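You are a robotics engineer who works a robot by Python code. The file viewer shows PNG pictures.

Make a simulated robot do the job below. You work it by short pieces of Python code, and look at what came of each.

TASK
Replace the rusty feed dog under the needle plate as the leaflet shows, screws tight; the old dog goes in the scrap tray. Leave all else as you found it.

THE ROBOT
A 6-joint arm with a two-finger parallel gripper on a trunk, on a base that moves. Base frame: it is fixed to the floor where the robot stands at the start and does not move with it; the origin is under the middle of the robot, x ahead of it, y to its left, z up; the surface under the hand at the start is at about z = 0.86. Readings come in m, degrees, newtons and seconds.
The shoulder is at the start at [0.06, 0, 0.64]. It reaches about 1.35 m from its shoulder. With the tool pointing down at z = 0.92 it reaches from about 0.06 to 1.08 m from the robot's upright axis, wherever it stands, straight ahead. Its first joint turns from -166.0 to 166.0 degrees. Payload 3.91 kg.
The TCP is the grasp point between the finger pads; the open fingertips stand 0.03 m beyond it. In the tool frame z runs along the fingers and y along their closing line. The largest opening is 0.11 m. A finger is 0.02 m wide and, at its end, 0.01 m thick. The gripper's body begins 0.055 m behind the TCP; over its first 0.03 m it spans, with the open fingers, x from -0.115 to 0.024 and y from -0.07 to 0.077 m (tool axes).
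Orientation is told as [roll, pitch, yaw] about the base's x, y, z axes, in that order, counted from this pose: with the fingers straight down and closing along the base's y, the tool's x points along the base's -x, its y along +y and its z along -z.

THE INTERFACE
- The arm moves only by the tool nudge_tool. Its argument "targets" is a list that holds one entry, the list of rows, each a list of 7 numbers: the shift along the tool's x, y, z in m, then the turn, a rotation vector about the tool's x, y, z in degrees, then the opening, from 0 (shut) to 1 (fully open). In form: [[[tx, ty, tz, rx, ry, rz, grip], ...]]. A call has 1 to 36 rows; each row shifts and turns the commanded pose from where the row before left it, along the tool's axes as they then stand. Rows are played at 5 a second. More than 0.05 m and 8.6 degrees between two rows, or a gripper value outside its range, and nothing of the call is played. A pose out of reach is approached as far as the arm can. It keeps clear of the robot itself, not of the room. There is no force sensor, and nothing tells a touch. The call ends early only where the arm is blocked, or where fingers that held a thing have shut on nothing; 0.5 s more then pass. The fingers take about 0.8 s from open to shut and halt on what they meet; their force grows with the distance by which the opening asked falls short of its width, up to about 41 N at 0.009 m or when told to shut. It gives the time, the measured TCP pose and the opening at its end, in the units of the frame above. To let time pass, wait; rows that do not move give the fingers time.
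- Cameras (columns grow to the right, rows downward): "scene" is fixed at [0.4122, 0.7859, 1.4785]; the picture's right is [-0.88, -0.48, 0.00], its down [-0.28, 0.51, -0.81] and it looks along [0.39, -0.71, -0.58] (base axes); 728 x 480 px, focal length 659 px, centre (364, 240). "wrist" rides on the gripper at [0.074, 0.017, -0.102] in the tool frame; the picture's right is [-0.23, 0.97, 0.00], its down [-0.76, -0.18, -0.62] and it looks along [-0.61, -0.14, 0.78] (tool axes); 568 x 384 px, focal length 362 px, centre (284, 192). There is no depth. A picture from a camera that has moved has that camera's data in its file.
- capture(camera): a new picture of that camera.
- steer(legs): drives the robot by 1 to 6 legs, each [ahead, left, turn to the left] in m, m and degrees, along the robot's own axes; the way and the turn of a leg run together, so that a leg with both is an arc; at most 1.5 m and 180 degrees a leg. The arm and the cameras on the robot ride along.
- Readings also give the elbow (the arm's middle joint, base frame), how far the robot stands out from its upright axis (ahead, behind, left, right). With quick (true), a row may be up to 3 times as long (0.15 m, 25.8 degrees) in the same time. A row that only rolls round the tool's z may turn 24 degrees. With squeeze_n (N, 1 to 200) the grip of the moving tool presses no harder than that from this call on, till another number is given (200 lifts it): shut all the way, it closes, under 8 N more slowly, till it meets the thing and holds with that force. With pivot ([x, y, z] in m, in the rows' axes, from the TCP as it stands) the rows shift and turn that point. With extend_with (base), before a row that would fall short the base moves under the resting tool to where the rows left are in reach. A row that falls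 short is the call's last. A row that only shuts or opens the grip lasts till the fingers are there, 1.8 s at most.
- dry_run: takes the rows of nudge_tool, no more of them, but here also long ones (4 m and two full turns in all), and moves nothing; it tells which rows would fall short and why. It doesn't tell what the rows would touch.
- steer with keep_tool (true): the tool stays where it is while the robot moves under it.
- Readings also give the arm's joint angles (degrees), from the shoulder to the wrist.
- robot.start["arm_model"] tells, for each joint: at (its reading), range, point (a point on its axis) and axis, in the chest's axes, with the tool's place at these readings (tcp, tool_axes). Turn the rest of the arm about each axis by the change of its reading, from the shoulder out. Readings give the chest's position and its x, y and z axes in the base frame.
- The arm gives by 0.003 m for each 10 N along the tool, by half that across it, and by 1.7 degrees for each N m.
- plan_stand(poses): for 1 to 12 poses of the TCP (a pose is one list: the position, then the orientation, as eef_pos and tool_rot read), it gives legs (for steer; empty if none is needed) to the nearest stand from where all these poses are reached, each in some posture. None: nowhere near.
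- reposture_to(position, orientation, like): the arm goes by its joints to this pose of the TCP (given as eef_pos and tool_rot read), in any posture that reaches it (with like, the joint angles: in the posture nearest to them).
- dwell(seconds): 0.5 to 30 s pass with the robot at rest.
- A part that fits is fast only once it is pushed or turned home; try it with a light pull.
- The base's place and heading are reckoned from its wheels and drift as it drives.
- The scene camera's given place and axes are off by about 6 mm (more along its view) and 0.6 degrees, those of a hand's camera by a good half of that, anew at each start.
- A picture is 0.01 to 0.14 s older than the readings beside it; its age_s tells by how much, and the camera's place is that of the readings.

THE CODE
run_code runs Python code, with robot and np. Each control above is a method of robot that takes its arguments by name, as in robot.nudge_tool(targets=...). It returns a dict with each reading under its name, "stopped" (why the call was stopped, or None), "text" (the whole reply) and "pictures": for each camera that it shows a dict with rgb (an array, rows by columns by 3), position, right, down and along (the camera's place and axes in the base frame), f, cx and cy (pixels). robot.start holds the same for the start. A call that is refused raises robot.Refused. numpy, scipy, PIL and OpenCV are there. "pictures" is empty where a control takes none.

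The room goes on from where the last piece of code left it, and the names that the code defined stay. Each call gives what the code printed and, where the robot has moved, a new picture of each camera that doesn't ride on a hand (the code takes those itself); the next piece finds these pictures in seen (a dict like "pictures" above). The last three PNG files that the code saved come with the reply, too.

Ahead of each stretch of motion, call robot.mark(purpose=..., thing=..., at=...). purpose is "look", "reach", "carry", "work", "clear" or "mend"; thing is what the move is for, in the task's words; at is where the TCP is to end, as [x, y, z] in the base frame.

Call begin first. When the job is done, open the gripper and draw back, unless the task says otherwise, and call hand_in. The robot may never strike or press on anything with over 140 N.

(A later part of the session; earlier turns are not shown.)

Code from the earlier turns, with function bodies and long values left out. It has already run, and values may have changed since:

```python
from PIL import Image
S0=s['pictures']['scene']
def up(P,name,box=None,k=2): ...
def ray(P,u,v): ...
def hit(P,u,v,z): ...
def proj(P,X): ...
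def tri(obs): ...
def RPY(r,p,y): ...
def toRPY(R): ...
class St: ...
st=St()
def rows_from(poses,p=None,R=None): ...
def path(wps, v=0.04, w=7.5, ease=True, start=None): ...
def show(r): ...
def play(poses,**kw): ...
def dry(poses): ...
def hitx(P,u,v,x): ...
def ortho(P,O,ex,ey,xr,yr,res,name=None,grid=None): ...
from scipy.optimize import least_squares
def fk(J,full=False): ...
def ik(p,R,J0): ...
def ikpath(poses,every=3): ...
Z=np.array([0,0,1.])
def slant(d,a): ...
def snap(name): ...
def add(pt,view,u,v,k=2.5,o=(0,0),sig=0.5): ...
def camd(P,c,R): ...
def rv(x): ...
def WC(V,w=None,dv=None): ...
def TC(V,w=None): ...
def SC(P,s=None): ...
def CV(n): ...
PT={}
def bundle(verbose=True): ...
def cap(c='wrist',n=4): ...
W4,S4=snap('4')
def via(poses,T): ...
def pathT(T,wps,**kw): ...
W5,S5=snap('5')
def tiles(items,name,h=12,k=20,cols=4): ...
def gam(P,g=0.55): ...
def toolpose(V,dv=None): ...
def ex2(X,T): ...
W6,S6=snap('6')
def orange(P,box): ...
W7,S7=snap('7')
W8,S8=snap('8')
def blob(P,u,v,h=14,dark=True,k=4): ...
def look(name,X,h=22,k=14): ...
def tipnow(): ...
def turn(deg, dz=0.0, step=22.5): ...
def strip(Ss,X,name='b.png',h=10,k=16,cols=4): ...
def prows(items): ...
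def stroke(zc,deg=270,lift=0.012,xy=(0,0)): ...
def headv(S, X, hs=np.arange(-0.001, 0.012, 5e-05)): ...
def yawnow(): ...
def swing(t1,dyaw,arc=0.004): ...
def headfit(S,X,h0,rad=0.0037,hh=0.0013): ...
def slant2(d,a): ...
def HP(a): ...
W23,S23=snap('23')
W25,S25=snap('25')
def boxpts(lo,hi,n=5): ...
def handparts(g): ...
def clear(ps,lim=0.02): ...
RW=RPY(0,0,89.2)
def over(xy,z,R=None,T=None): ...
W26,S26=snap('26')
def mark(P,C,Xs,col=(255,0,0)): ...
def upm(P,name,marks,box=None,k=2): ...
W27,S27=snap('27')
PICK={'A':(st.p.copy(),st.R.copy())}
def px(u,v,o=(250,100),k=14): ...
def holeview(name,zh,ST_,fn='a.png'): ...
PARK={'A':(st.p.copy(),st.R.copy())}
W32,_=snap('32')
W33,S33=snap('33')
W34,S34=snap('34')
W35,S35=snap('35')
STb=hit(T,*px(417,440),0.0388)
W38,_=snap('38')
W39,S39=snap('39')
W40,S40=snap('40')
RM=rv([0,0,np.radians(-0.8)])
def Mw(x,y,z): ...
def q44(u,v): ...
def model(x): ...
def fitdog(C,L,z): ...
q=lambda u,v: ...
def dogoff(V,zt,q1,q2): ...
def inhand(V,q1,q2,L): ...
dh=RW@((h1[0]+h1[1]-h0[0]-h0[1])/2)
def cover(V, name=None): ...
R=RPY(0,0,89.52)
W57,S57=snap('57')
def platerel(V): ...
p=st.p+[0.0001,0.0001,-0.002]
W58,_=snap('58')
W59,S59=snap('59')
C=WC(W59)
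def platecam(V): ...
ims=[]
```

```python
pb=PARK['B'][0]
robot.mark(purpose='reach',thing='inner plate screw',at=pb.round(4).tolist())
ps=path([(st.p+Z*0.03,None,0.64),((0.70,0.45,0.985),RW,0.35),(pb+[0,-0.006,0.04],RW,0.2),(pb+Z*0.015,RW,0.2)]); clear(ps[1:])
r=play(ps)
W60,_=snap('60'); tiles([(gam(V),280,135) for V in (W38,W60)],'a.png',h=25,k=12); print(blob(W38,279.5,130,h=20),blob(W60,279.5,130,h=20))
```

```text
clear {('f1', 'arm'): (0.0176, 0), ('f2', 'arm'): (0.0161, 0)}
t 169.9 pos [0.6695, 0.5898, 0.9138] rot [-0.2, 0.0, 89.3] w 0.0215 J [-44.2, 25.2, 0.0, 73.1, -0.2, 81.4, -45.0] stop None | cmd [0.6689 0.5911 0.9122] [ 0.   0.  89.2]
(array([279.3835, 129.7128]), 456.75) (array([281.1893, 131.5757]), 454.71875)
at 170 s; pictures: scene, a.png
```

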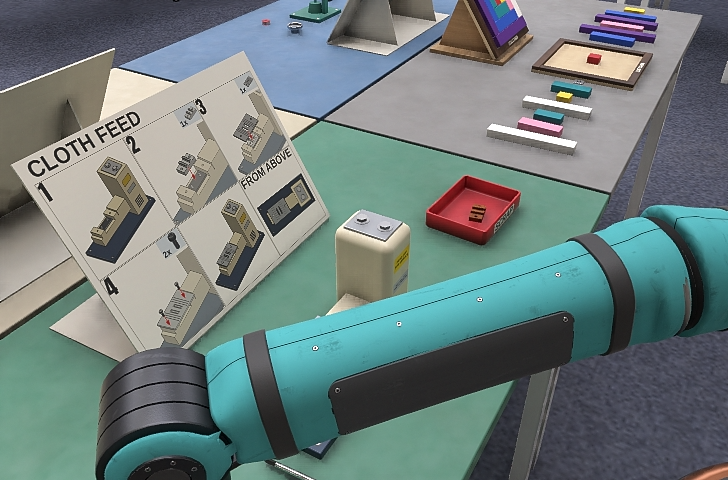

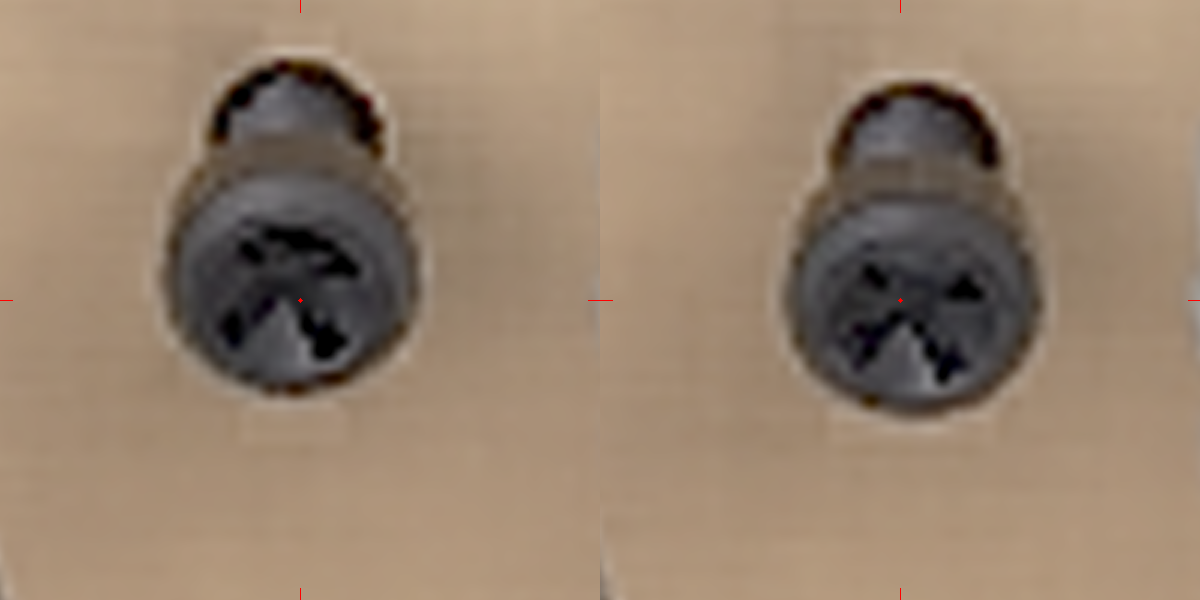

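```python
p=st.p+[-0.0004,0.0007,0]
r=play([(p-Z*0.008,st.R,0.17),(p-Z*0.0141,st.R,0.14),(p-Z*0.0141,st.R,0)],squeeze_n=12)
assert 0.007<r['grip_width']<0.009
robot.mark(purpose='carry',thing='inner plate screw',at=PICK['B'][0].round(4).tolist())
p=st.p.copy(); ph=PICK['B'][0]+Z*0.014
ps=[(p+Z*z,st.R,0) for z in (0.004,0.012)]
ps+=path([(p+[0.003,-0.01,0.04],None,0),((0.70,0.43,0.995),None,0),(ph+[0,0.015,0.016],None,0),(ph,None,0)],start=ps[-1]); clear(ps[2:])
r=play(ps)
W61,C,t=holeview('61',0.9375,STb); up(gam(W35),'b.png',(250,100,310,170),14)
```

```text
t 171.7 pos [0.6687, 0.5914, 0.9007] rot [0.0, 0.4, 89.2] w 0.0079 J [-44.3, 25.5, 0.0, 74.0, -0.3, 80.4, -44.9] stop None | cmd [0.6685 0.5918 0.8981] [ 0.   0.  89.2]
clear {('f1', 'arm'): (0.0134, 9), ('f2', 'arm'): (0.0134, 9)}
t 174.6 pos [0.7253, 0.2908, 0.9822] rot [0.1, 0.3, 89.2] w 0.0079 J [-23.7, 12.4, 0.0, 84.3, -0.3, 83.2, -65.5] stop None | cmd [0.7244 0.2907 0.9799] [ 0.   0.  89.2]
end [0.724  0.2886 0.9431]
at 175 s; pictures: scene, a.png, b.png
```

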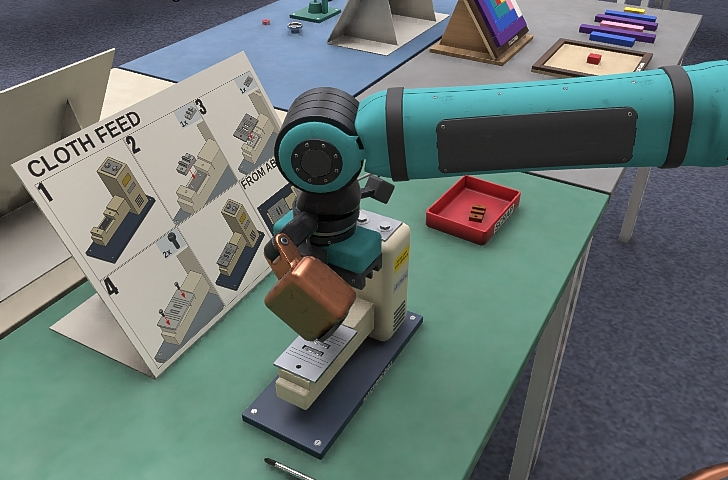

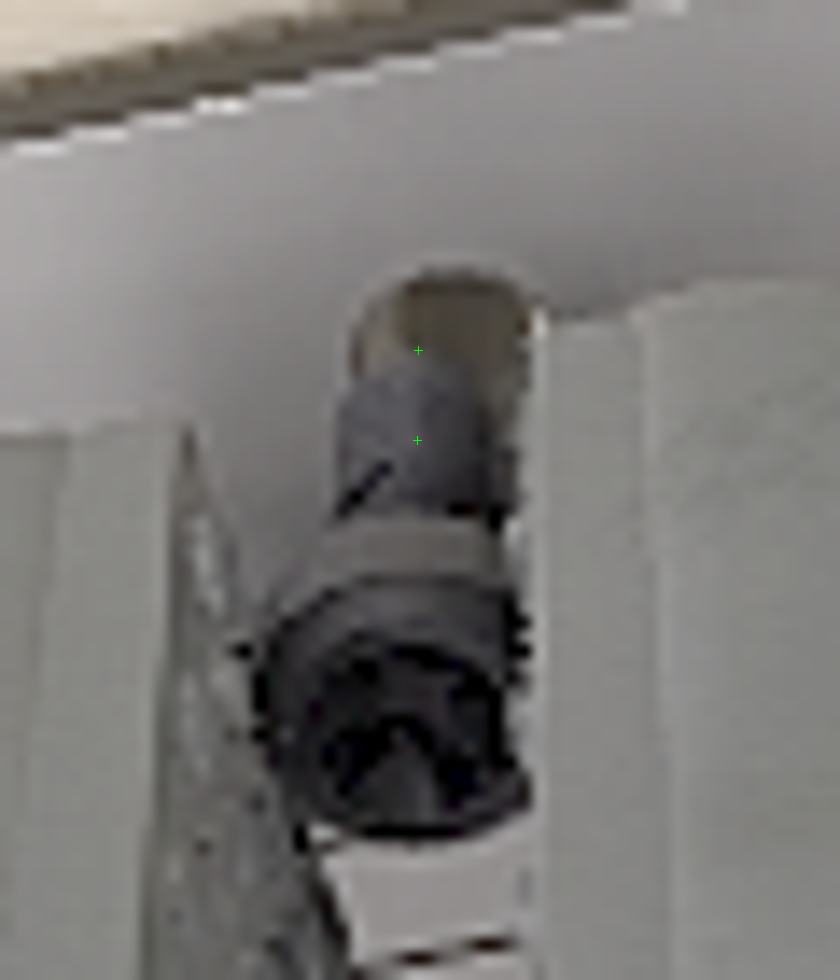

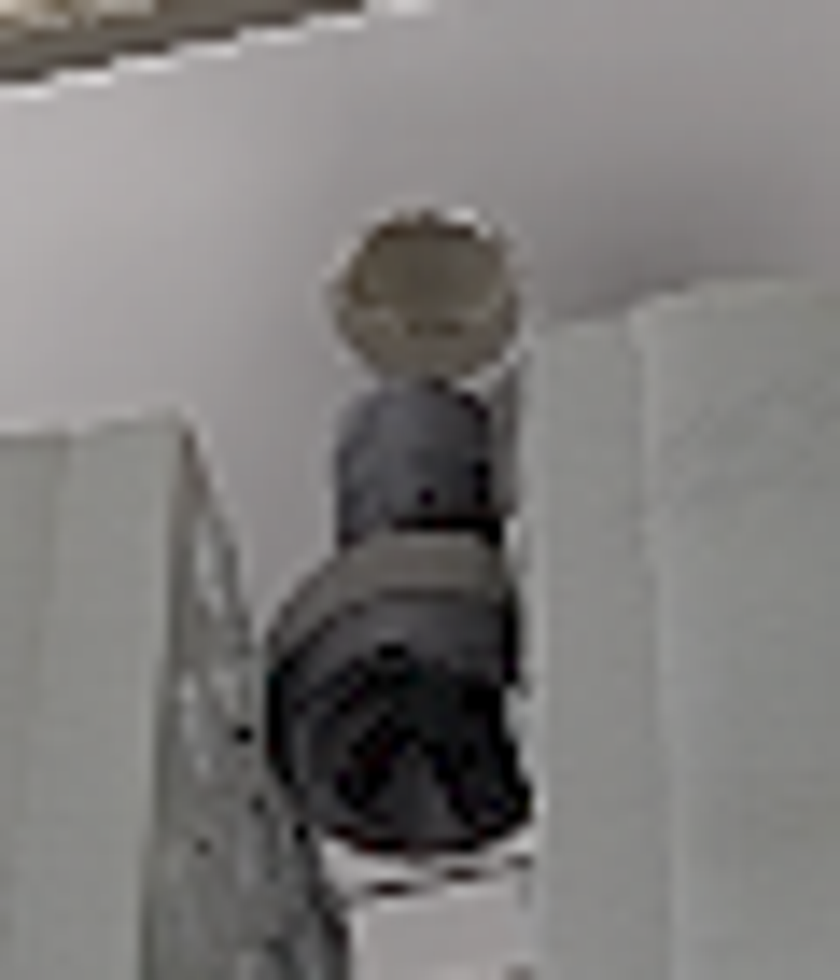

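```python
T=TC(W61); STb=hit(T,*px(414,423),0.0388); p,R=toolpose(W61)
e=hit(C,*px(447,352),0.9377)+[-0.0003,0.0003,0]-(p+R@STb); print(STb,e)
r=play([(st.p+[e[0]*0.85,e[1]*0.85,-0.0045],st.R,0)])
W62,C,t=holeview('62',0.9377,STb)
```

```text
[0.0033 0.     0.0388] [-0.0011  0.001  -0.0054]
t 175.2 pos [0.7236, 0.2912, 0.978] rot [0.0, 0.3, 89.2] w 0.0079 J [-23.8, 12.4, 0.0, 84.8, -0.4, 82.7, -65.4] stop None | cmd [0.7235 0.2916 0.9754] [ 0.   0.  89.2]
end [0.7235 0.2888 0.9396]
at 175 s; pictures: scene, a.png
```

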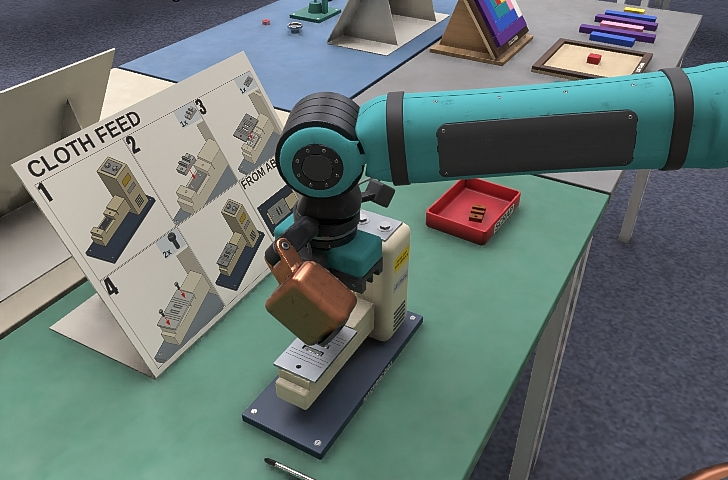

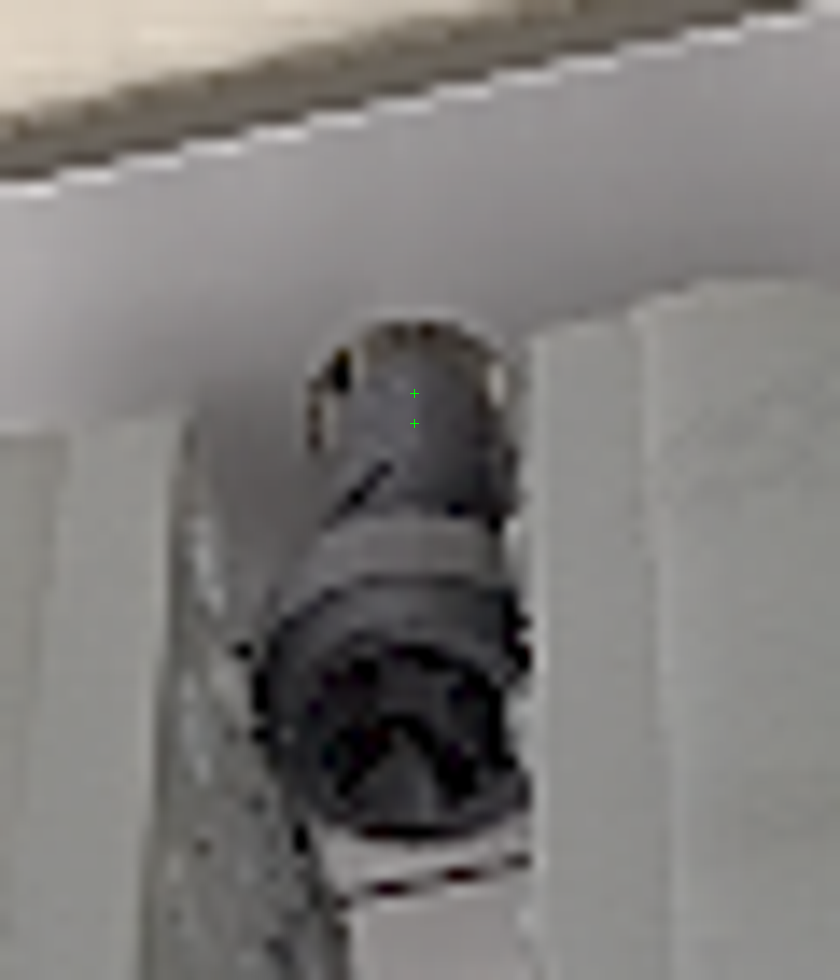

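```python
p=st.p+[0,0.0002,0]
r=play([(p-Z*z,st.R,0) for z in (0.002,0.0045,0.007,0.0096)])
W63,C,t=holeview('63',0.9377,STb); tiles([(gam(V),280,140) for V in (W34,W63)],'a.png',h=28,k=11); print(toolpose(W34)[0],toolpose(W63)[0])
```

```text
t 176.3 pos [0.7234, 0.2922, 0.9696] rot [0.1, 0.3, 89.2] w 0.0079 J [-23.8, 12.4, 0.0, 85.7, -0.3, 81.9, -65.3] stop None | cmd [0.7235 0.2918 0.9658] [ 0.   0.  89.2]
end [0.7221 0.2895 0.9295]
[0.7228 0.2902 0.9684] [0.7223 0.293  0.9683]
at 176 s; pictures: scene, a.png
```

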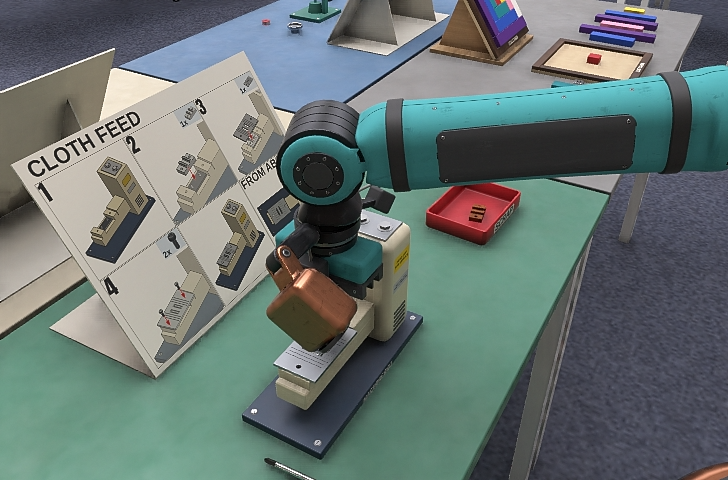

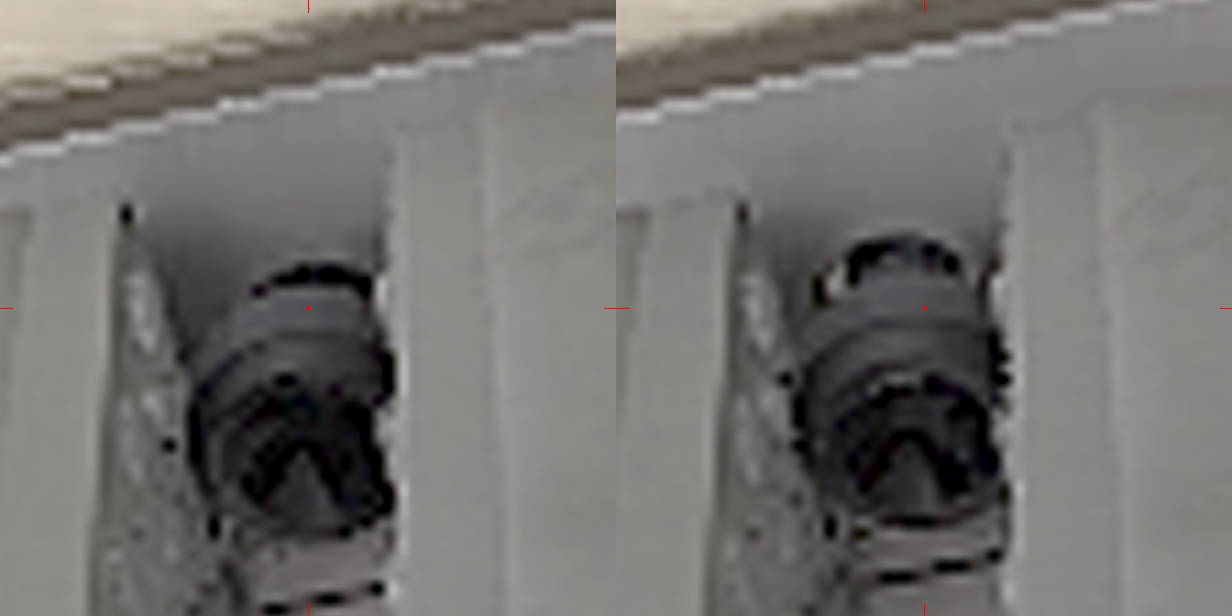

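```python
robot.mark(purpose='clear',thing='inner plate screw',at=(st.p+Z*0.013).round(4).tolist())
r=play([(st.p,st.R,0.2),(st.p+Z*0.0125,st.R,0.2)])
W64,_=snap('64'); tiles([(gam(V),280,135) for V in (W33,W64)],'b.png',h=28,k=11)
pa=PARK['A'][0]+[-0.0004,0.0004,0]
robot.mark(purpose='reach',thing='outer plate screw',at=pa.round(4).tolist())
ps=path([(st.p+[0,0.02,0.012],None,0.2),((0.70,0.45,0.985),RW,0.2),(pa+[0,-0.008,0.042],RW,0.2),(pa+Z*0.015,RW,0.2)]); clear(ps[1:])
r=play(ps)
W65,_=snap('65'); tiles([(gam(V),280,135) for V in (W32,W65)],'a.png',h=25,k=12); print(blob(W32,279.5,130,h=20),blob(W65,279.5,130,h=20))
```

```text
t 177.4 pos [0.7222, 0.2916, 0.9804] rot [0.1, 0.3, 89.2] w 0.0219 J [-23.9, 12.3, 0.0, 84.6, -0.3, 83.1, -65.3] stop None | cmd [0.7235 0.2918 0.9783] [ 0.   0.  89.2]
clear {}
t 180.4 pos [0.6694, 0.6259, 0.9143] rot [-0.2, 0.1, 89.2] w 0.0219 J [-45.9, 27.9, 0.0, 68.8, -0.1, 83.0, -43.3] stop None | cmd [0.6696 0.6266 0.9121] [ 0.   0.  89.2]
(array([280.6462, 130.9089]), 458.96875) (array([278.4688, 129.789 ]), 454.65625)
at 180 s; pictures: scene, b.png, a.png
```

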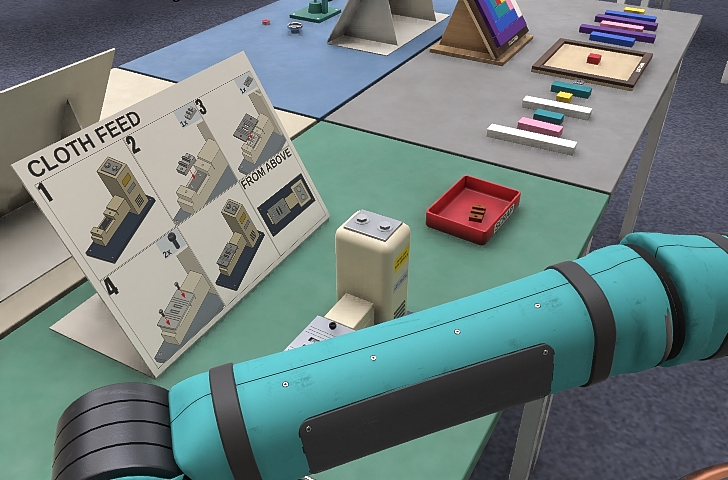

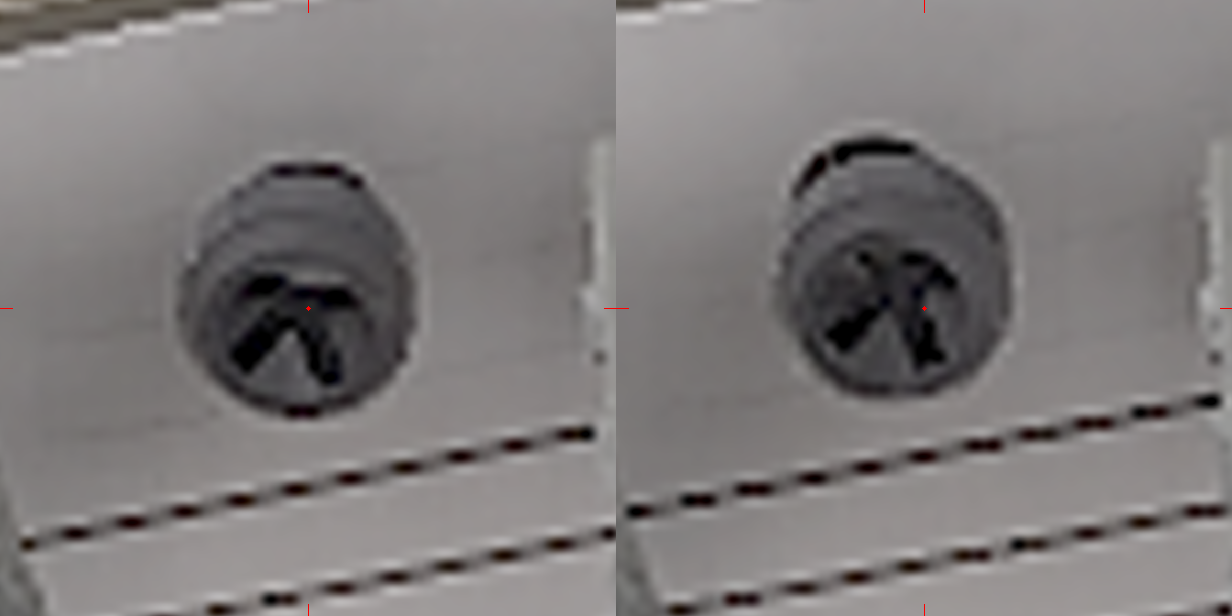

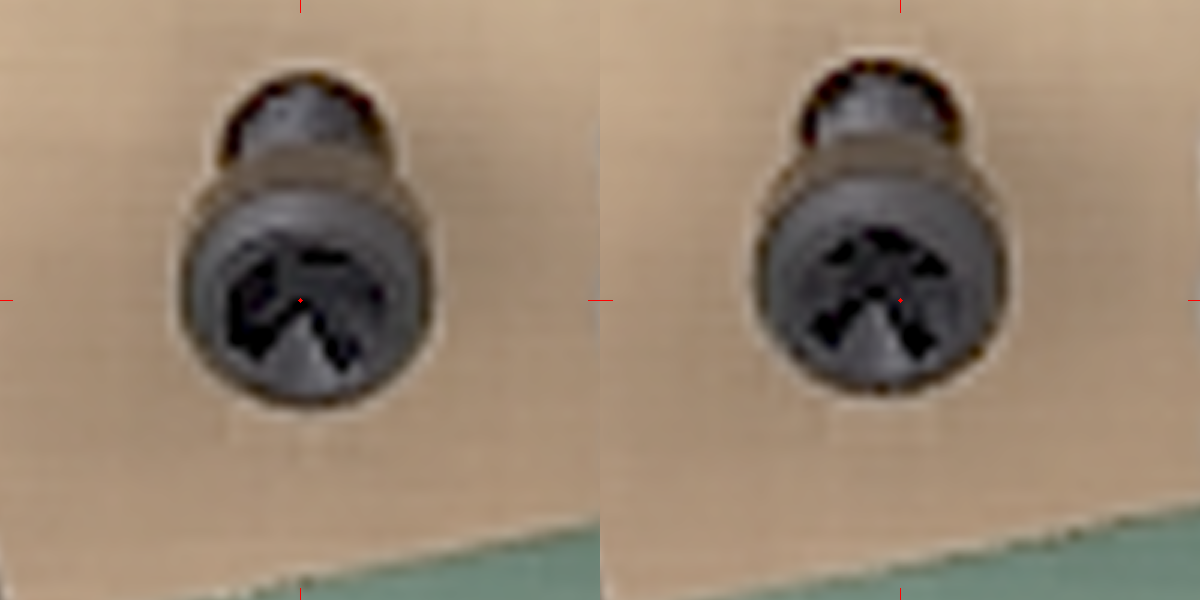

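```python
p=st.p+[0.0005,-0.0002,0]
r=play([(p-Z*0.008,st.R,0.17),(p-Z*0.0141,st.R,0.14),(p-Z*0.0141,st.R,0)],squeeze_n=12)
assert 0.007<r['grip_width']<0.009
robot.mark(purpose='carry',thing='outer plate screw',at=PICK['A'][0].round(4).tolist())
p=st.p.copy(); ph=PICK['A'][0]+[-0.0007,0.0002,0.0115]
ps=[(p+Z*z,st.R,0) for z in (0.004,0.012)]
ps+=path([(p+[0.003,-0.01,0.04],None,0),((0.705,0.45,0.992),None,0),(ph+[0,0.012,0.016],None,0),(ph,None,0)],start=ps[-1]); clear(ps[2:])
r=play(ps)
W66,C,t=holeview('66',0.9377,STb)
```

```text
t 181.9 pos [0.67, 0.6253, 0.8984] rot [0.1, 0.1, 89.1] w 0.0082 J [-45.8, 28.2, 0.0, 69.9, -0.1, 81.8, -43.4] stop None | cmd [0.6701 0.6264 0.898 ] [ 0.   0.  89.2]
clear {('f1', 'arm'): (0.0111, 8), ('f2', 'arm'): (0.0111, 8)}
t 184.6 pos [0.7233, 0.364, 0.9784] rot [0.1, 0.1, 89.1] w 0.0082 J [-28.7, 15.6, 0.0, 80.3, -0.1, 84.1, -60.4] stop None | cmd [0.7248 0.3635 0.9776] [ 0.   0.  89.2]
end [0.7235 0.361  0.9395]
at 185 s; pictures: scene, a.png
```

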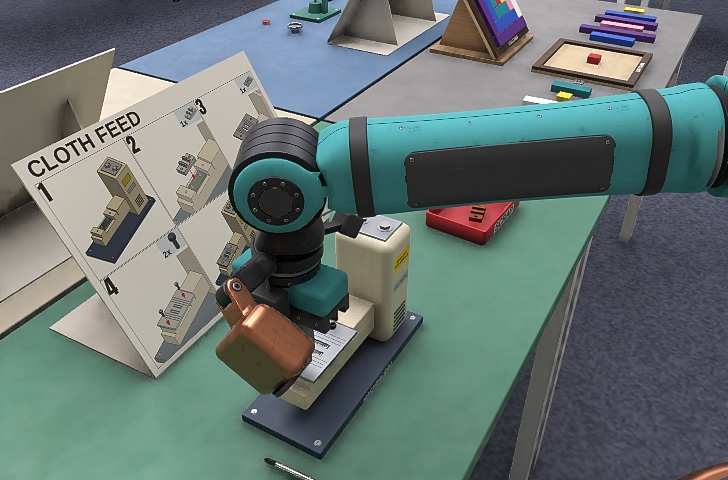

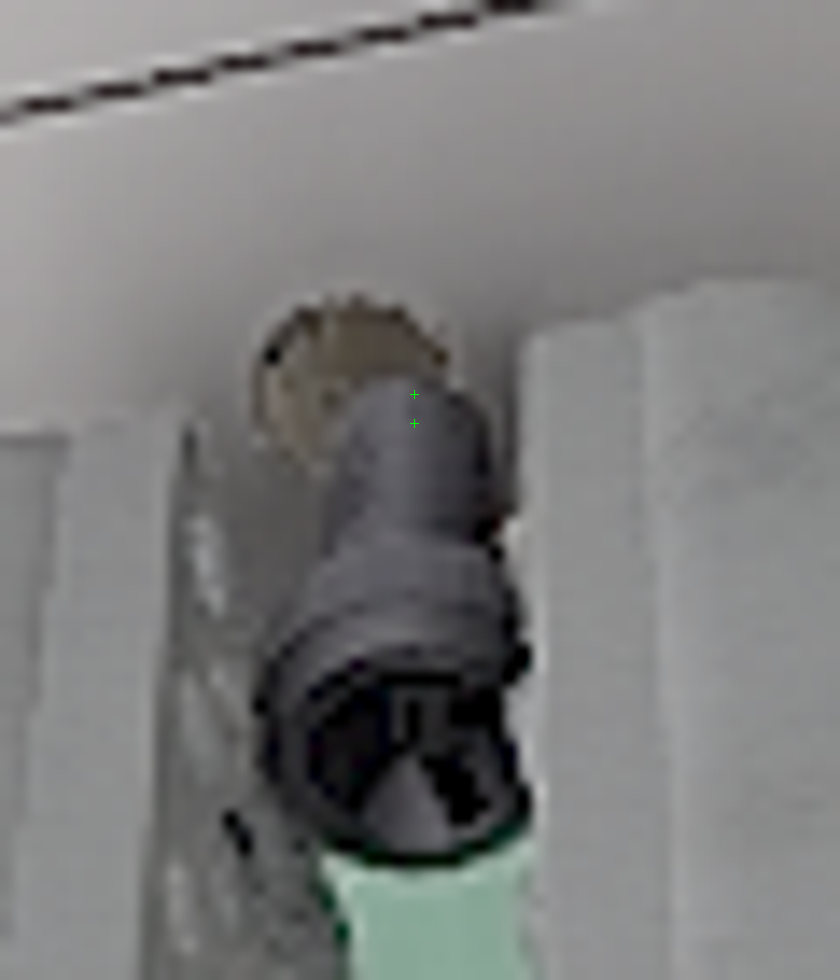

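```python
STa=hit(T,*px(416,442),0.0384); p,R=toolpose(W66); p[2]+=0.0007; C['position']=C['position']+Z*0.0007
e=hit(C,*px(353,383),0.9377)+[-0.0002,0.0002,0]-(p+R@STa); print(STa,e)
r=play([(st.p+[e[0]*0.85,e[1]*0.85,-0.0015],st.R,0)])
W67,C,t=holeview('67',0.9377,STa)
```

```text
[0.0028 0.     0.0384] [ 0.0015 -0.0007 -0.0029]
t 185.2 pos [0.7263, 0.3624, 0.9767] rot [0.1, 0.1, 89.1] w 0.0082 J [-28.7, 15.7, 0.0, 80.3, -0.2, 84.0, -60.5] stop None | cmd [0.7261 0.3629 0.9761] [ 0.   0.  89.2]
end [0.7248 0.3597 0.938 ]
at 185 s; pictures: scene, a.png
```

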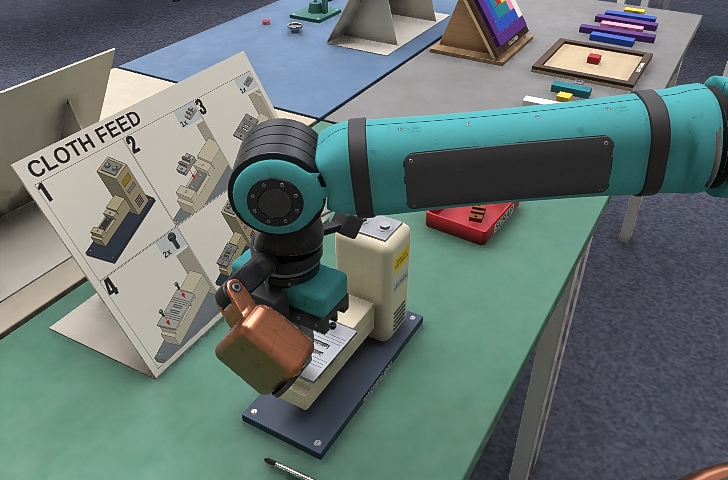

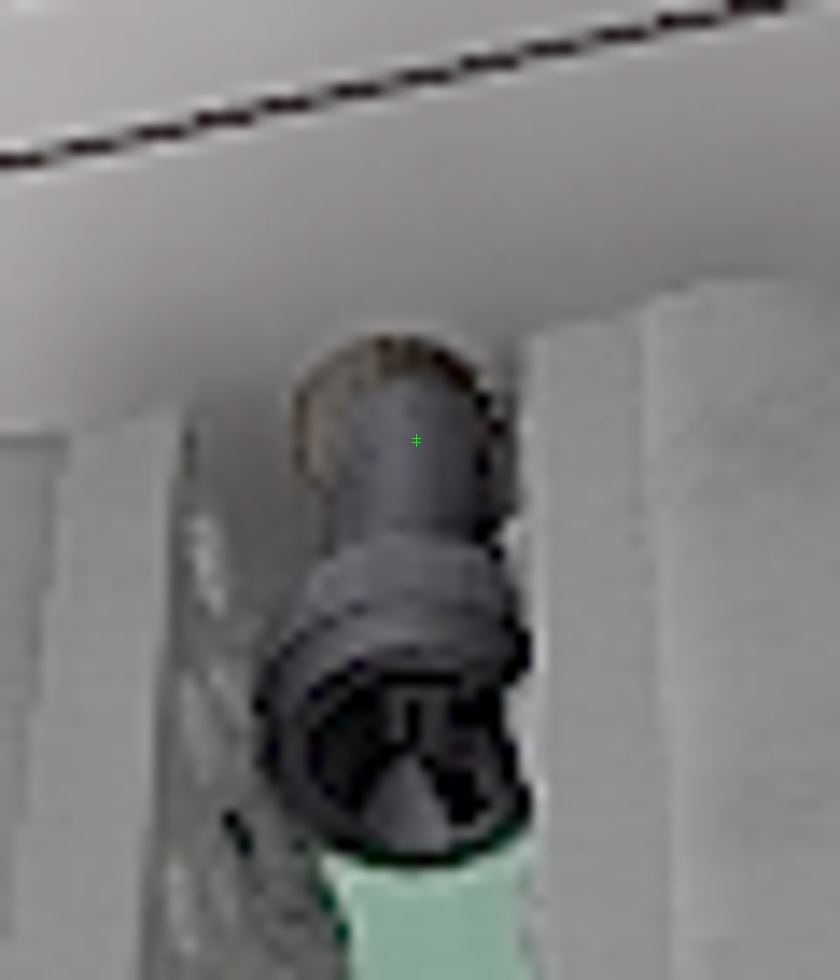

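```python
p=st.p+[0.0002,0,0]
r=play([(p-Z*z,st.R,0) for z in (0.002,0.0045,0.007,0.0097)])
W68,C,t=holeview('68',0.9377,STa); tiles([(gam(V),280,140) for V in (W27,W68)],'a.png',h=28,k=11); print(toolpose(W27)[0],toolpose(W68)[0])
```

```text
t 186.4 pos [0.7248, 0.3621, 0.97] rot [0.2, 0.1, 89.1] w 0.0082 J [-28.6, 15.7, 0.0, 81.1, -0.1, 83.2, -60.5] stop None | cmd [0.7263 0.3629 0.9664] [ 0.   0.  89.2]
end [0.7239 0.3596 0.9315]
[0.7242 0.3633 0.9684] [0.724  0.3626 0.9699]
at 186 s; pictures: scene, a.png
```

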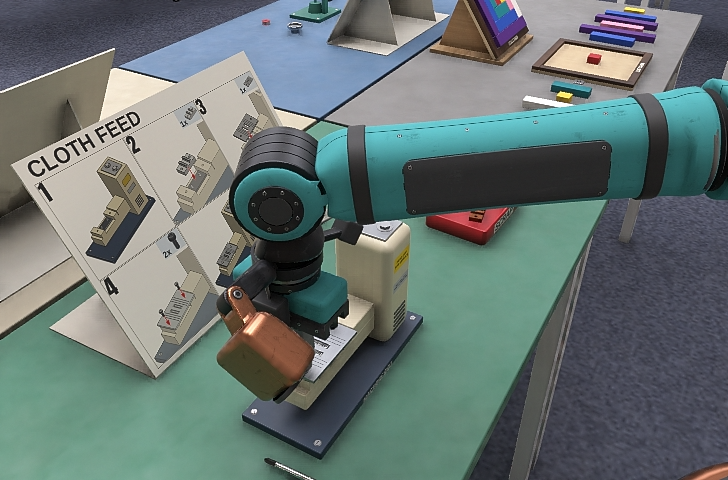

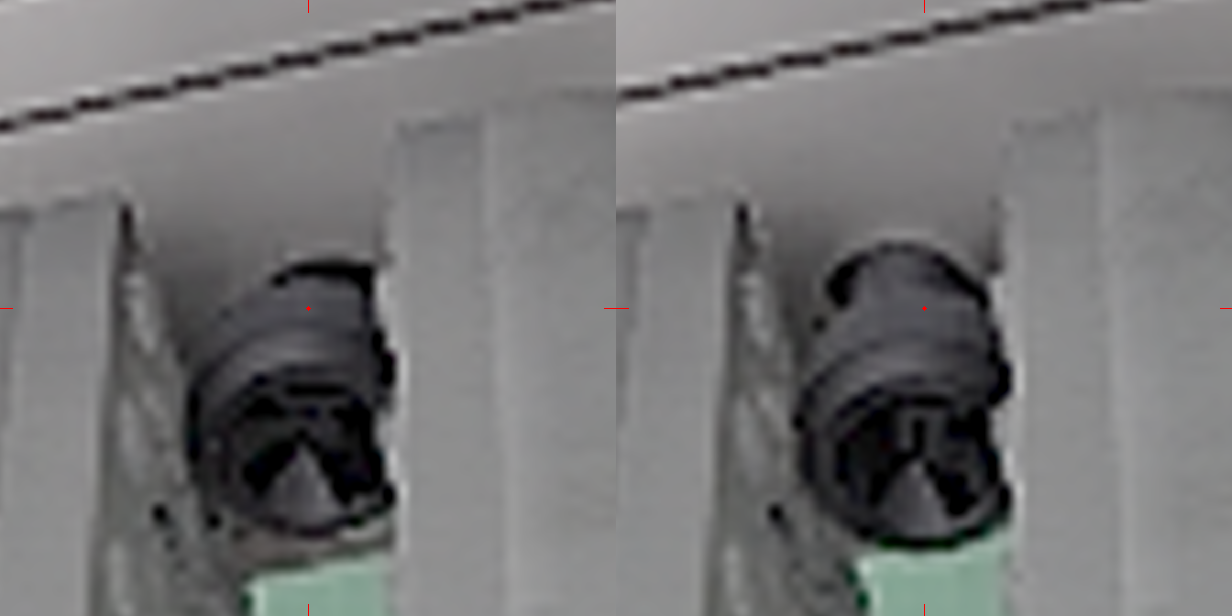

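```python
robot.mark(purpose='clear',thing='outer plate screw',at=(st.p+Z*0.013).round(4).tolist())
r=play([(st.p-Z*0.0006,st.R,0),(st.p-Z*0.0006,st.R,0.2),(st.p+Z*0.012,st.R,0.2)])
W69,_=snap('69'); tiles([(gam(V),280,135) for V in (W26,W69)],'b.png',h=28,k=11)
Rs=HP(3.6); psd=np.array([0.5475,0.4365,0.8765])
robot.mark(purpose='reach',thing='screwdriver',at=psd.tolist())
ps=path([(st.p+Z*0.012,None,0.2),((0.64,0.41,1.0),RPY(0,35,135),0.4),(psd+Z*0.045,HP(6),0.5),(psd+Z*0.01,Rs,0.5)])+[(psd+Z*0.002,Rs,0.48),(psd,Rs,0.45)]; clear(ps); dry(ps)
r=play(ps)
W70,S70=snap('70'); upm(W70,'a.png',mark(W70,TC(W70),[[0,0,0.1768],[0,0,-0.015],[0,0,0.078]],(0,255,255)),k=2)
p,R=toolpose(W70); a=orange(W70,(200,150,350,295)); print(p,hit(TC(W70),*a[:2],-0.0145), hit(TC(W23),*orange(W23,(200,150,350,295))[:2],-0.0145))
strip([S25,S70],PT['sA'],'c.png',h=16,k=14)
```

```text
t 187.7 pos [0.725, 0.3616, 0.9795] rot [-0.1, 0.2, 89.2] w 0.022 J [-28.6, 15.6, 0.0, 80.2, -0.1, 83.9, -60.6] stop None | cmd [0.7263 0.3629 0.9784] [ 0.   0.  89.2]
clear {('f2', 'handle'): (0.0062, 20), ('f1', 'handle'): (0.0082, 20), ('f1', 'table'): (0.0047, 20), ('f2', 'table'): (0.0047, 20)}
every row is in reach
t 192.7 pos [0.5467, 0.4355, 0.8787] rot [4.3, 86.4, -175.9] w 0.0487 J [-57.1, 3.5, 0.0, 129.0, -111.0, 63.9, -43.8] stop None | cmd [0.5475 0.4365 0.8765] [  0.   86.4 180. ]
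[0.5469 0.4359 0.8774] [-0.0016 -0.0007 -0.0145] [ 0.0057  0.     -0.0145]
at 193 s; pictures: scene, b.png, a.png, c.png
```

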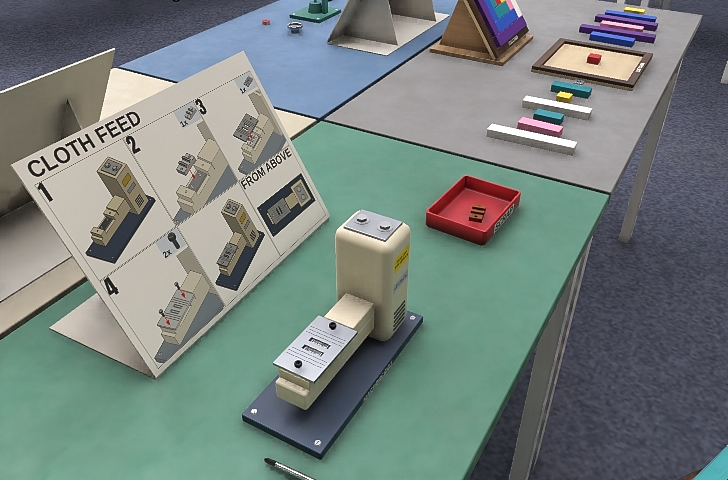

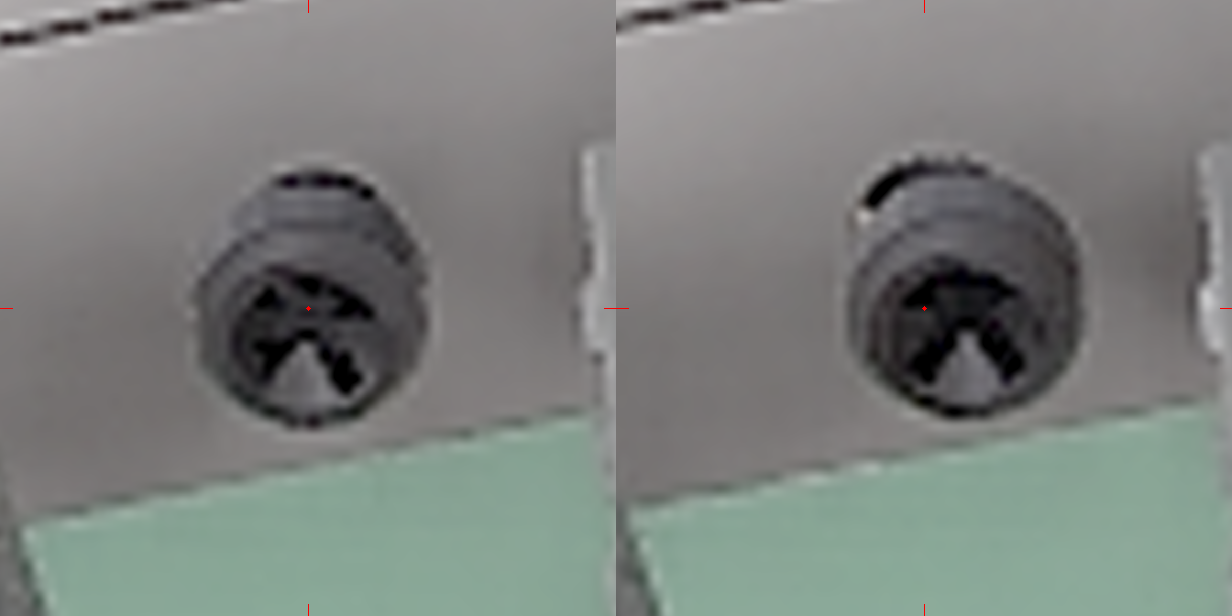

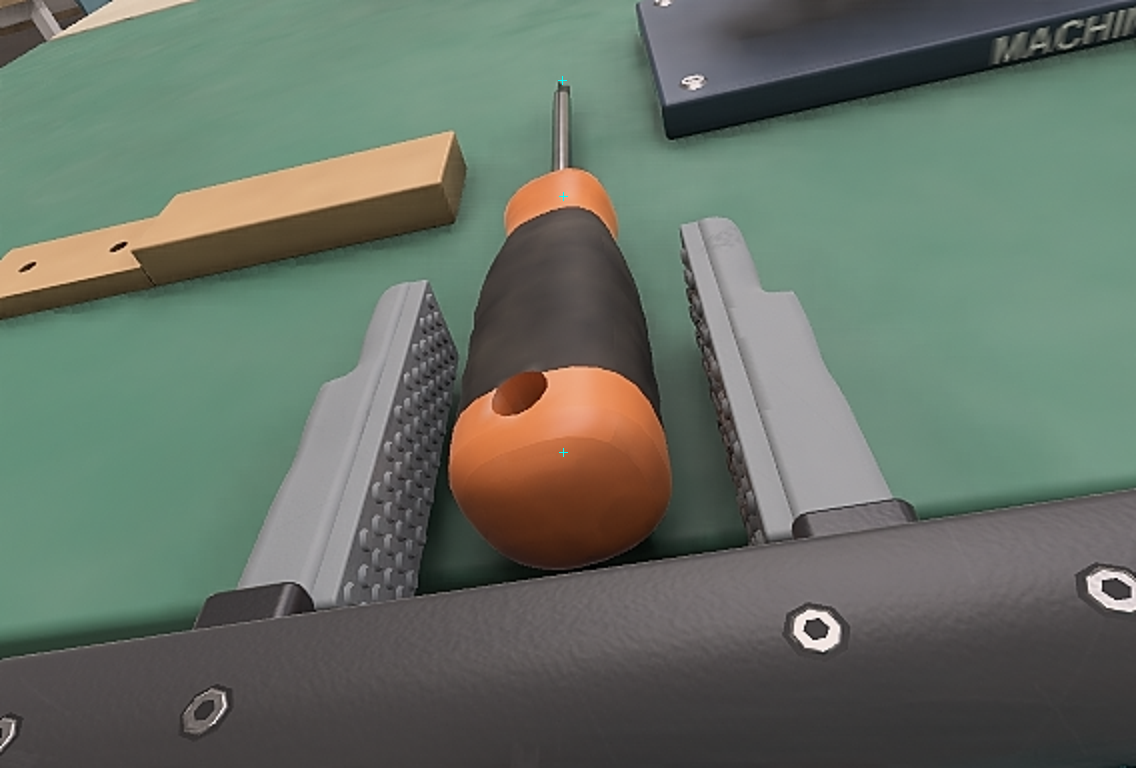

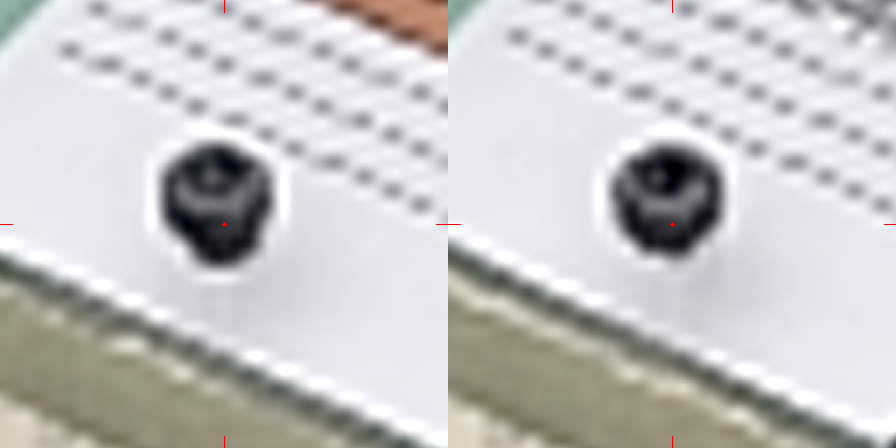

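```python
p=st.p+[0.0005,0.0003,-0.0012]
r=play([(p,HP(3.3),0.38),(p,HP(3.3),0)],squeeze_n=200)
W71,S71=snap('71'); upm(W71,'a.png',mark(W71,TC(W71),[[0,0,0.1768],[0,0,-0.015]],(0,255,255)),(200,20,360,300),k=4)
Sn=cap('scene',n=10)
ims=[]
for S in (S8,Sn):
    ortho(SC(S),Mw(0,0,0.9375),RM[:,0],-RM[:,1],(-0.035,0.035),(-0.055,0.055),0.00011,'b.png',0.01); ims.append(np.array(Image.open('b.png')))
Image.fromarray(np.hstack(ims)).save('b.png')
```

```text
t 193.4 pos [0.5467, 0.4357, 0.8782] rot [0.4, 86.9, -179.6] w 0.0329 J [-57.1, 3.7, 0.0, 129.0, -111.4, 64.3, -43.2] stop None | cmd [0.548  0.4368 0.8753] [  0.   86.7 180. ]
at 193 s; pictures: scene, a.png, b.png
```

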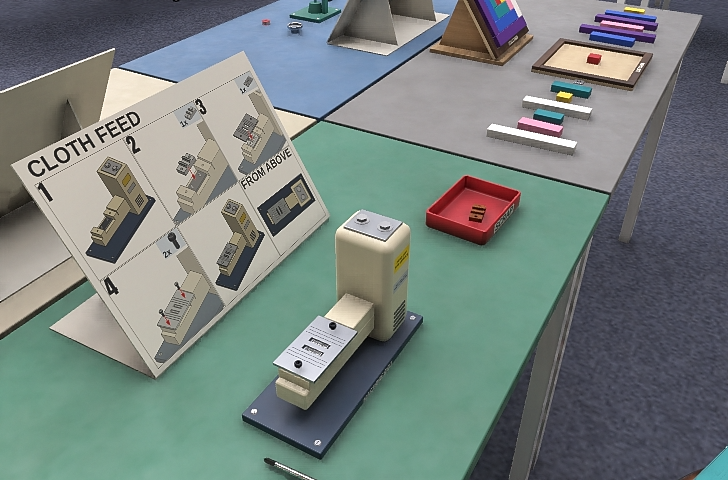

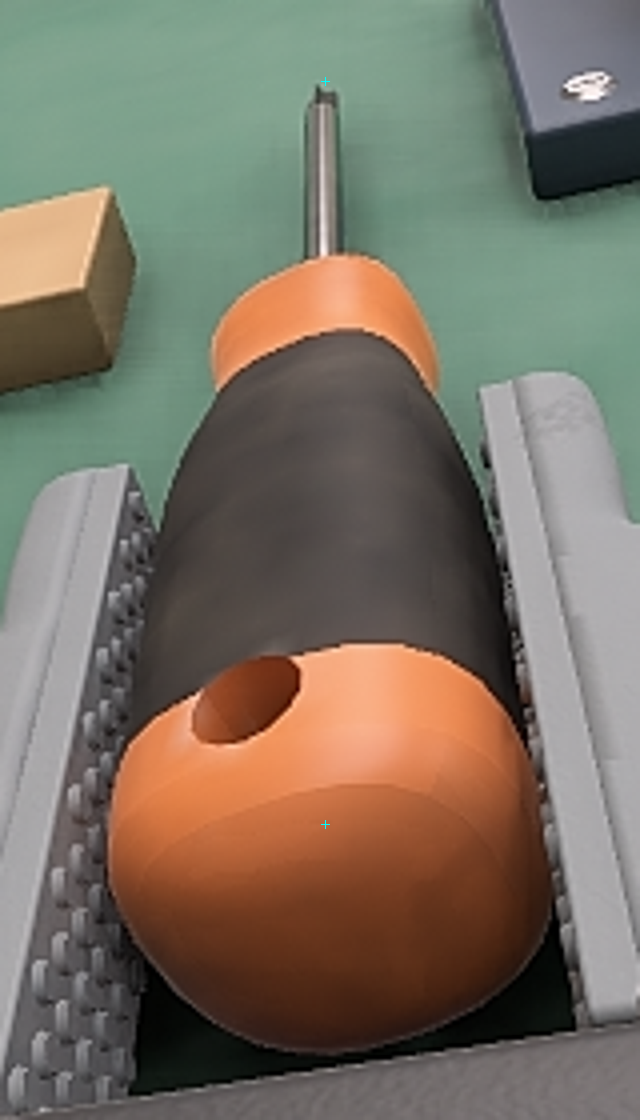

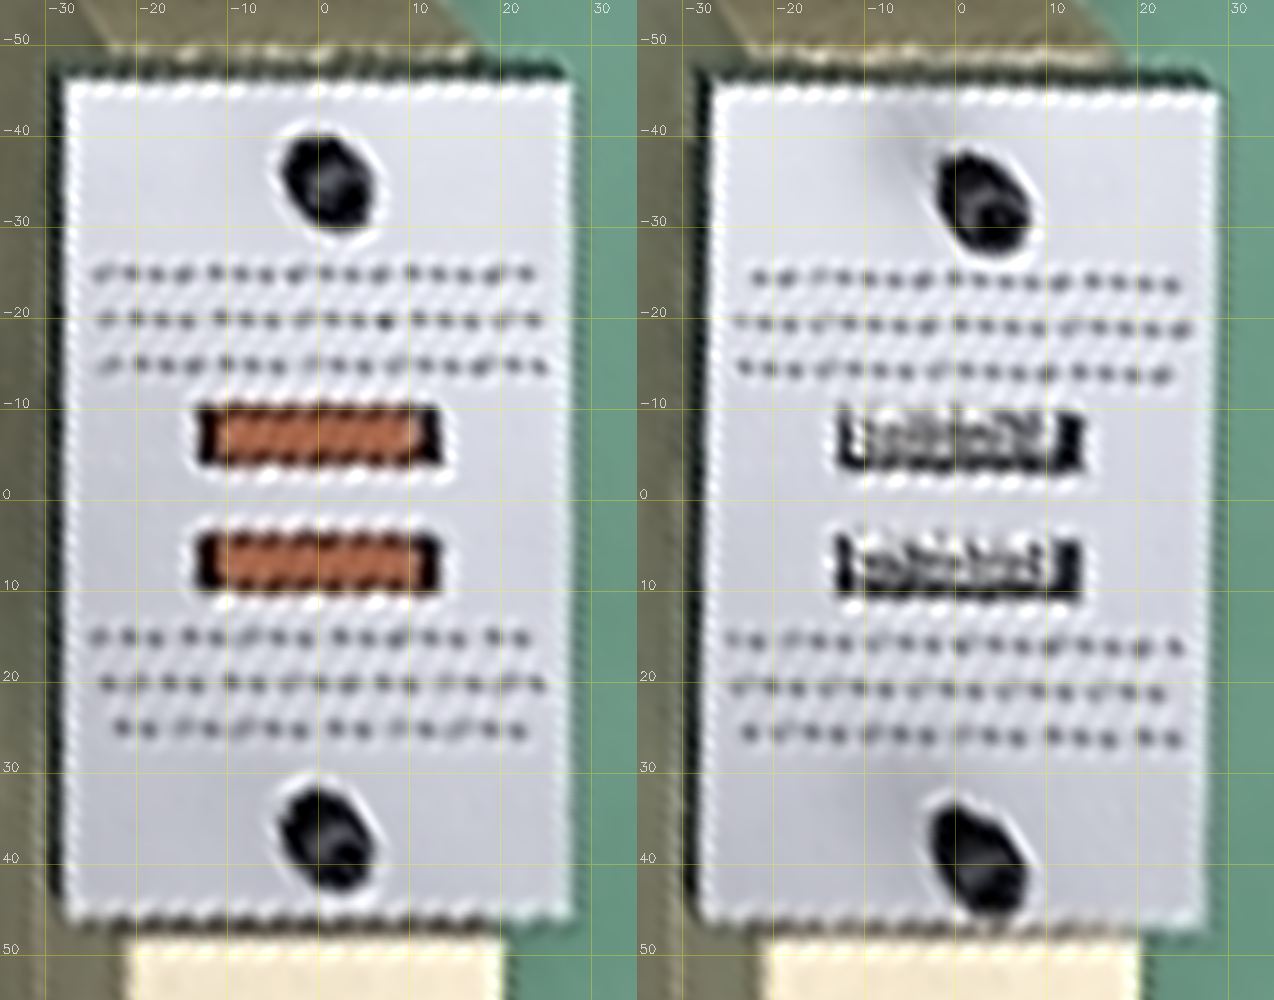

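```python
res=0.00025; xs=np.arange(-0.032,0.032,res); ys=np.arange(-0.05,0.05,res); XX,YY=np.meshgrid(xs,ys)
from scipy.ndimage import gaussian_filter
Sref=dict(S0); Sref['rgb']=np.mean([S['rgb'] for S in (S4,S5,S6,S7)],0).astype(np.uint8)
def plateimg(S,x):
    R=RM@rv([0,0,x[2]]); im=ortho(SC(S),Mw(x[0],x[1],0.9375),R[:,0],R[:,1],(-0.032,0.032),(-0.05,0.05),res)[...,2].astype(float); return gaussian_filter(im,2.5)-gaussian_filter(im,12)
ref=plateimg(Sref,[0,0,0])
def platepose(S,excl=None):
    m=((np.abs(np.abs(XX)-0.028)<0.0012)&(np.abs(YY)<0.044))|((np.abs(YY-0.046)<0.0012)&(np.abs(XX)<0.026))|((np.abs(np.abs(YY)-0.020)<0.0065)&(np.abs(XX)<0.022))
    if excl is not None: m&=~excl
    s=least_squares(lambda x:(plateimg(S,(x[:3]-1)*[0.001,0.001,0.01745])*x[3]-ref)[m],[1,1,1,1],diff_step=0.08,loss='soft_l1',f_scale=6,x_scale=1)
    s=least_squares(lambda x:(plateimg(S,(x[:3]-10)*[0.001,0.001,0.01745])*x[3]-ref)[m],s.x+[9,9,9,0],diff_step=0.01,loss='soft_l1',f_scale=6,x_scale=1)
    return (s.x[:3]-10).round(2)
for n,S in (('8',S8),('25',S25),('70',Sn)): print(n,platepose(S))
```

```text
8 [-0.    0.   -0.01]
25 [ 0.02 -0.01  0.  ]
70 [ 0.45 -0.7  -0.88]
at 193 s; pictures: none, as the robot has not moved
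```

```python
TIP=np.array([-0.0028,-0.0005,0.1768])
Rn=RPY(0,0,184); bias=np.array([-0.001,-0.0007,0.002])
tn=Mw(0.026,-0.0535,0.946)-bias
robot.mark(purpose='mend',thing='needle plate',at=(tn-Rn@TIP).round(4).tolist())
ps=path([(st.p+Z*0.02,None,0),((0.55,0.437,0.97),HP(15),0),((0.615,0.41,1.13),HP(55),0),(tn+Z*0.03-Rn@TIP,Rn,0),(tn-Rn@TIP,Rn,0)],v=0.035,w=6.5)
print([np.round(p+R@TIP,3).tolist() for p,R,g in ps]); clear(ps[1:])
assert all((p+R@TIP)[2]>0.96 or (p+R@TIP)[1]>0.40 or (p+R@TIP)[1]<0.28 for p,R,g in ps)
r=play(ps)
W72,S72=look('72',PT['sB'],h=30,k=11)
```

```text
[[0.724, 0.437, 0.879], [0.723, 0.437, 0.898], [0.721, 0.437, 0.916], [0.723, 0.435, 0.926], [0.725, 0.43, 0.933], [0.726, 0.426, 0.941], [0.725, 0.422, 0.951], [0.722, 0.418, 0.961], [0.718, 0.414, 0.974], [0.716, 0.405, 0.982], [0.724, 0.381, 0.976], [0.73, 0.358, 0.973], [0.736, 0.334, 0.97], [0.742, 0.31, 0.97], [0.747, 0.286, 0.972], [0.75, 0.271, 0.961], [0.75, 0.271, 0.944]]
clear {('f1', 'handle'): (0.0166, 0), ('f2', 'handle'): (0.0166, 0)}
t 197.4 pos [0.7518, 0.2729, 1.123] rot [0.2, 0.5, -175.8] w 0.0329 J [-21.6, 15.5, 0.0, 65.2, -0.4, 98.5, -162.6] stop None | cmd [0.7526 0.2711 1.1208] [   0.    0. -176.]
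tip [0.7488 0.2721 0.9464] tipW [281.4708  44.2484] tipS [321.3727 307.8855] XW [266.268   78.8266] XS [332.7726 327.3162]
at 197 s; pictures: scene, a.png
```

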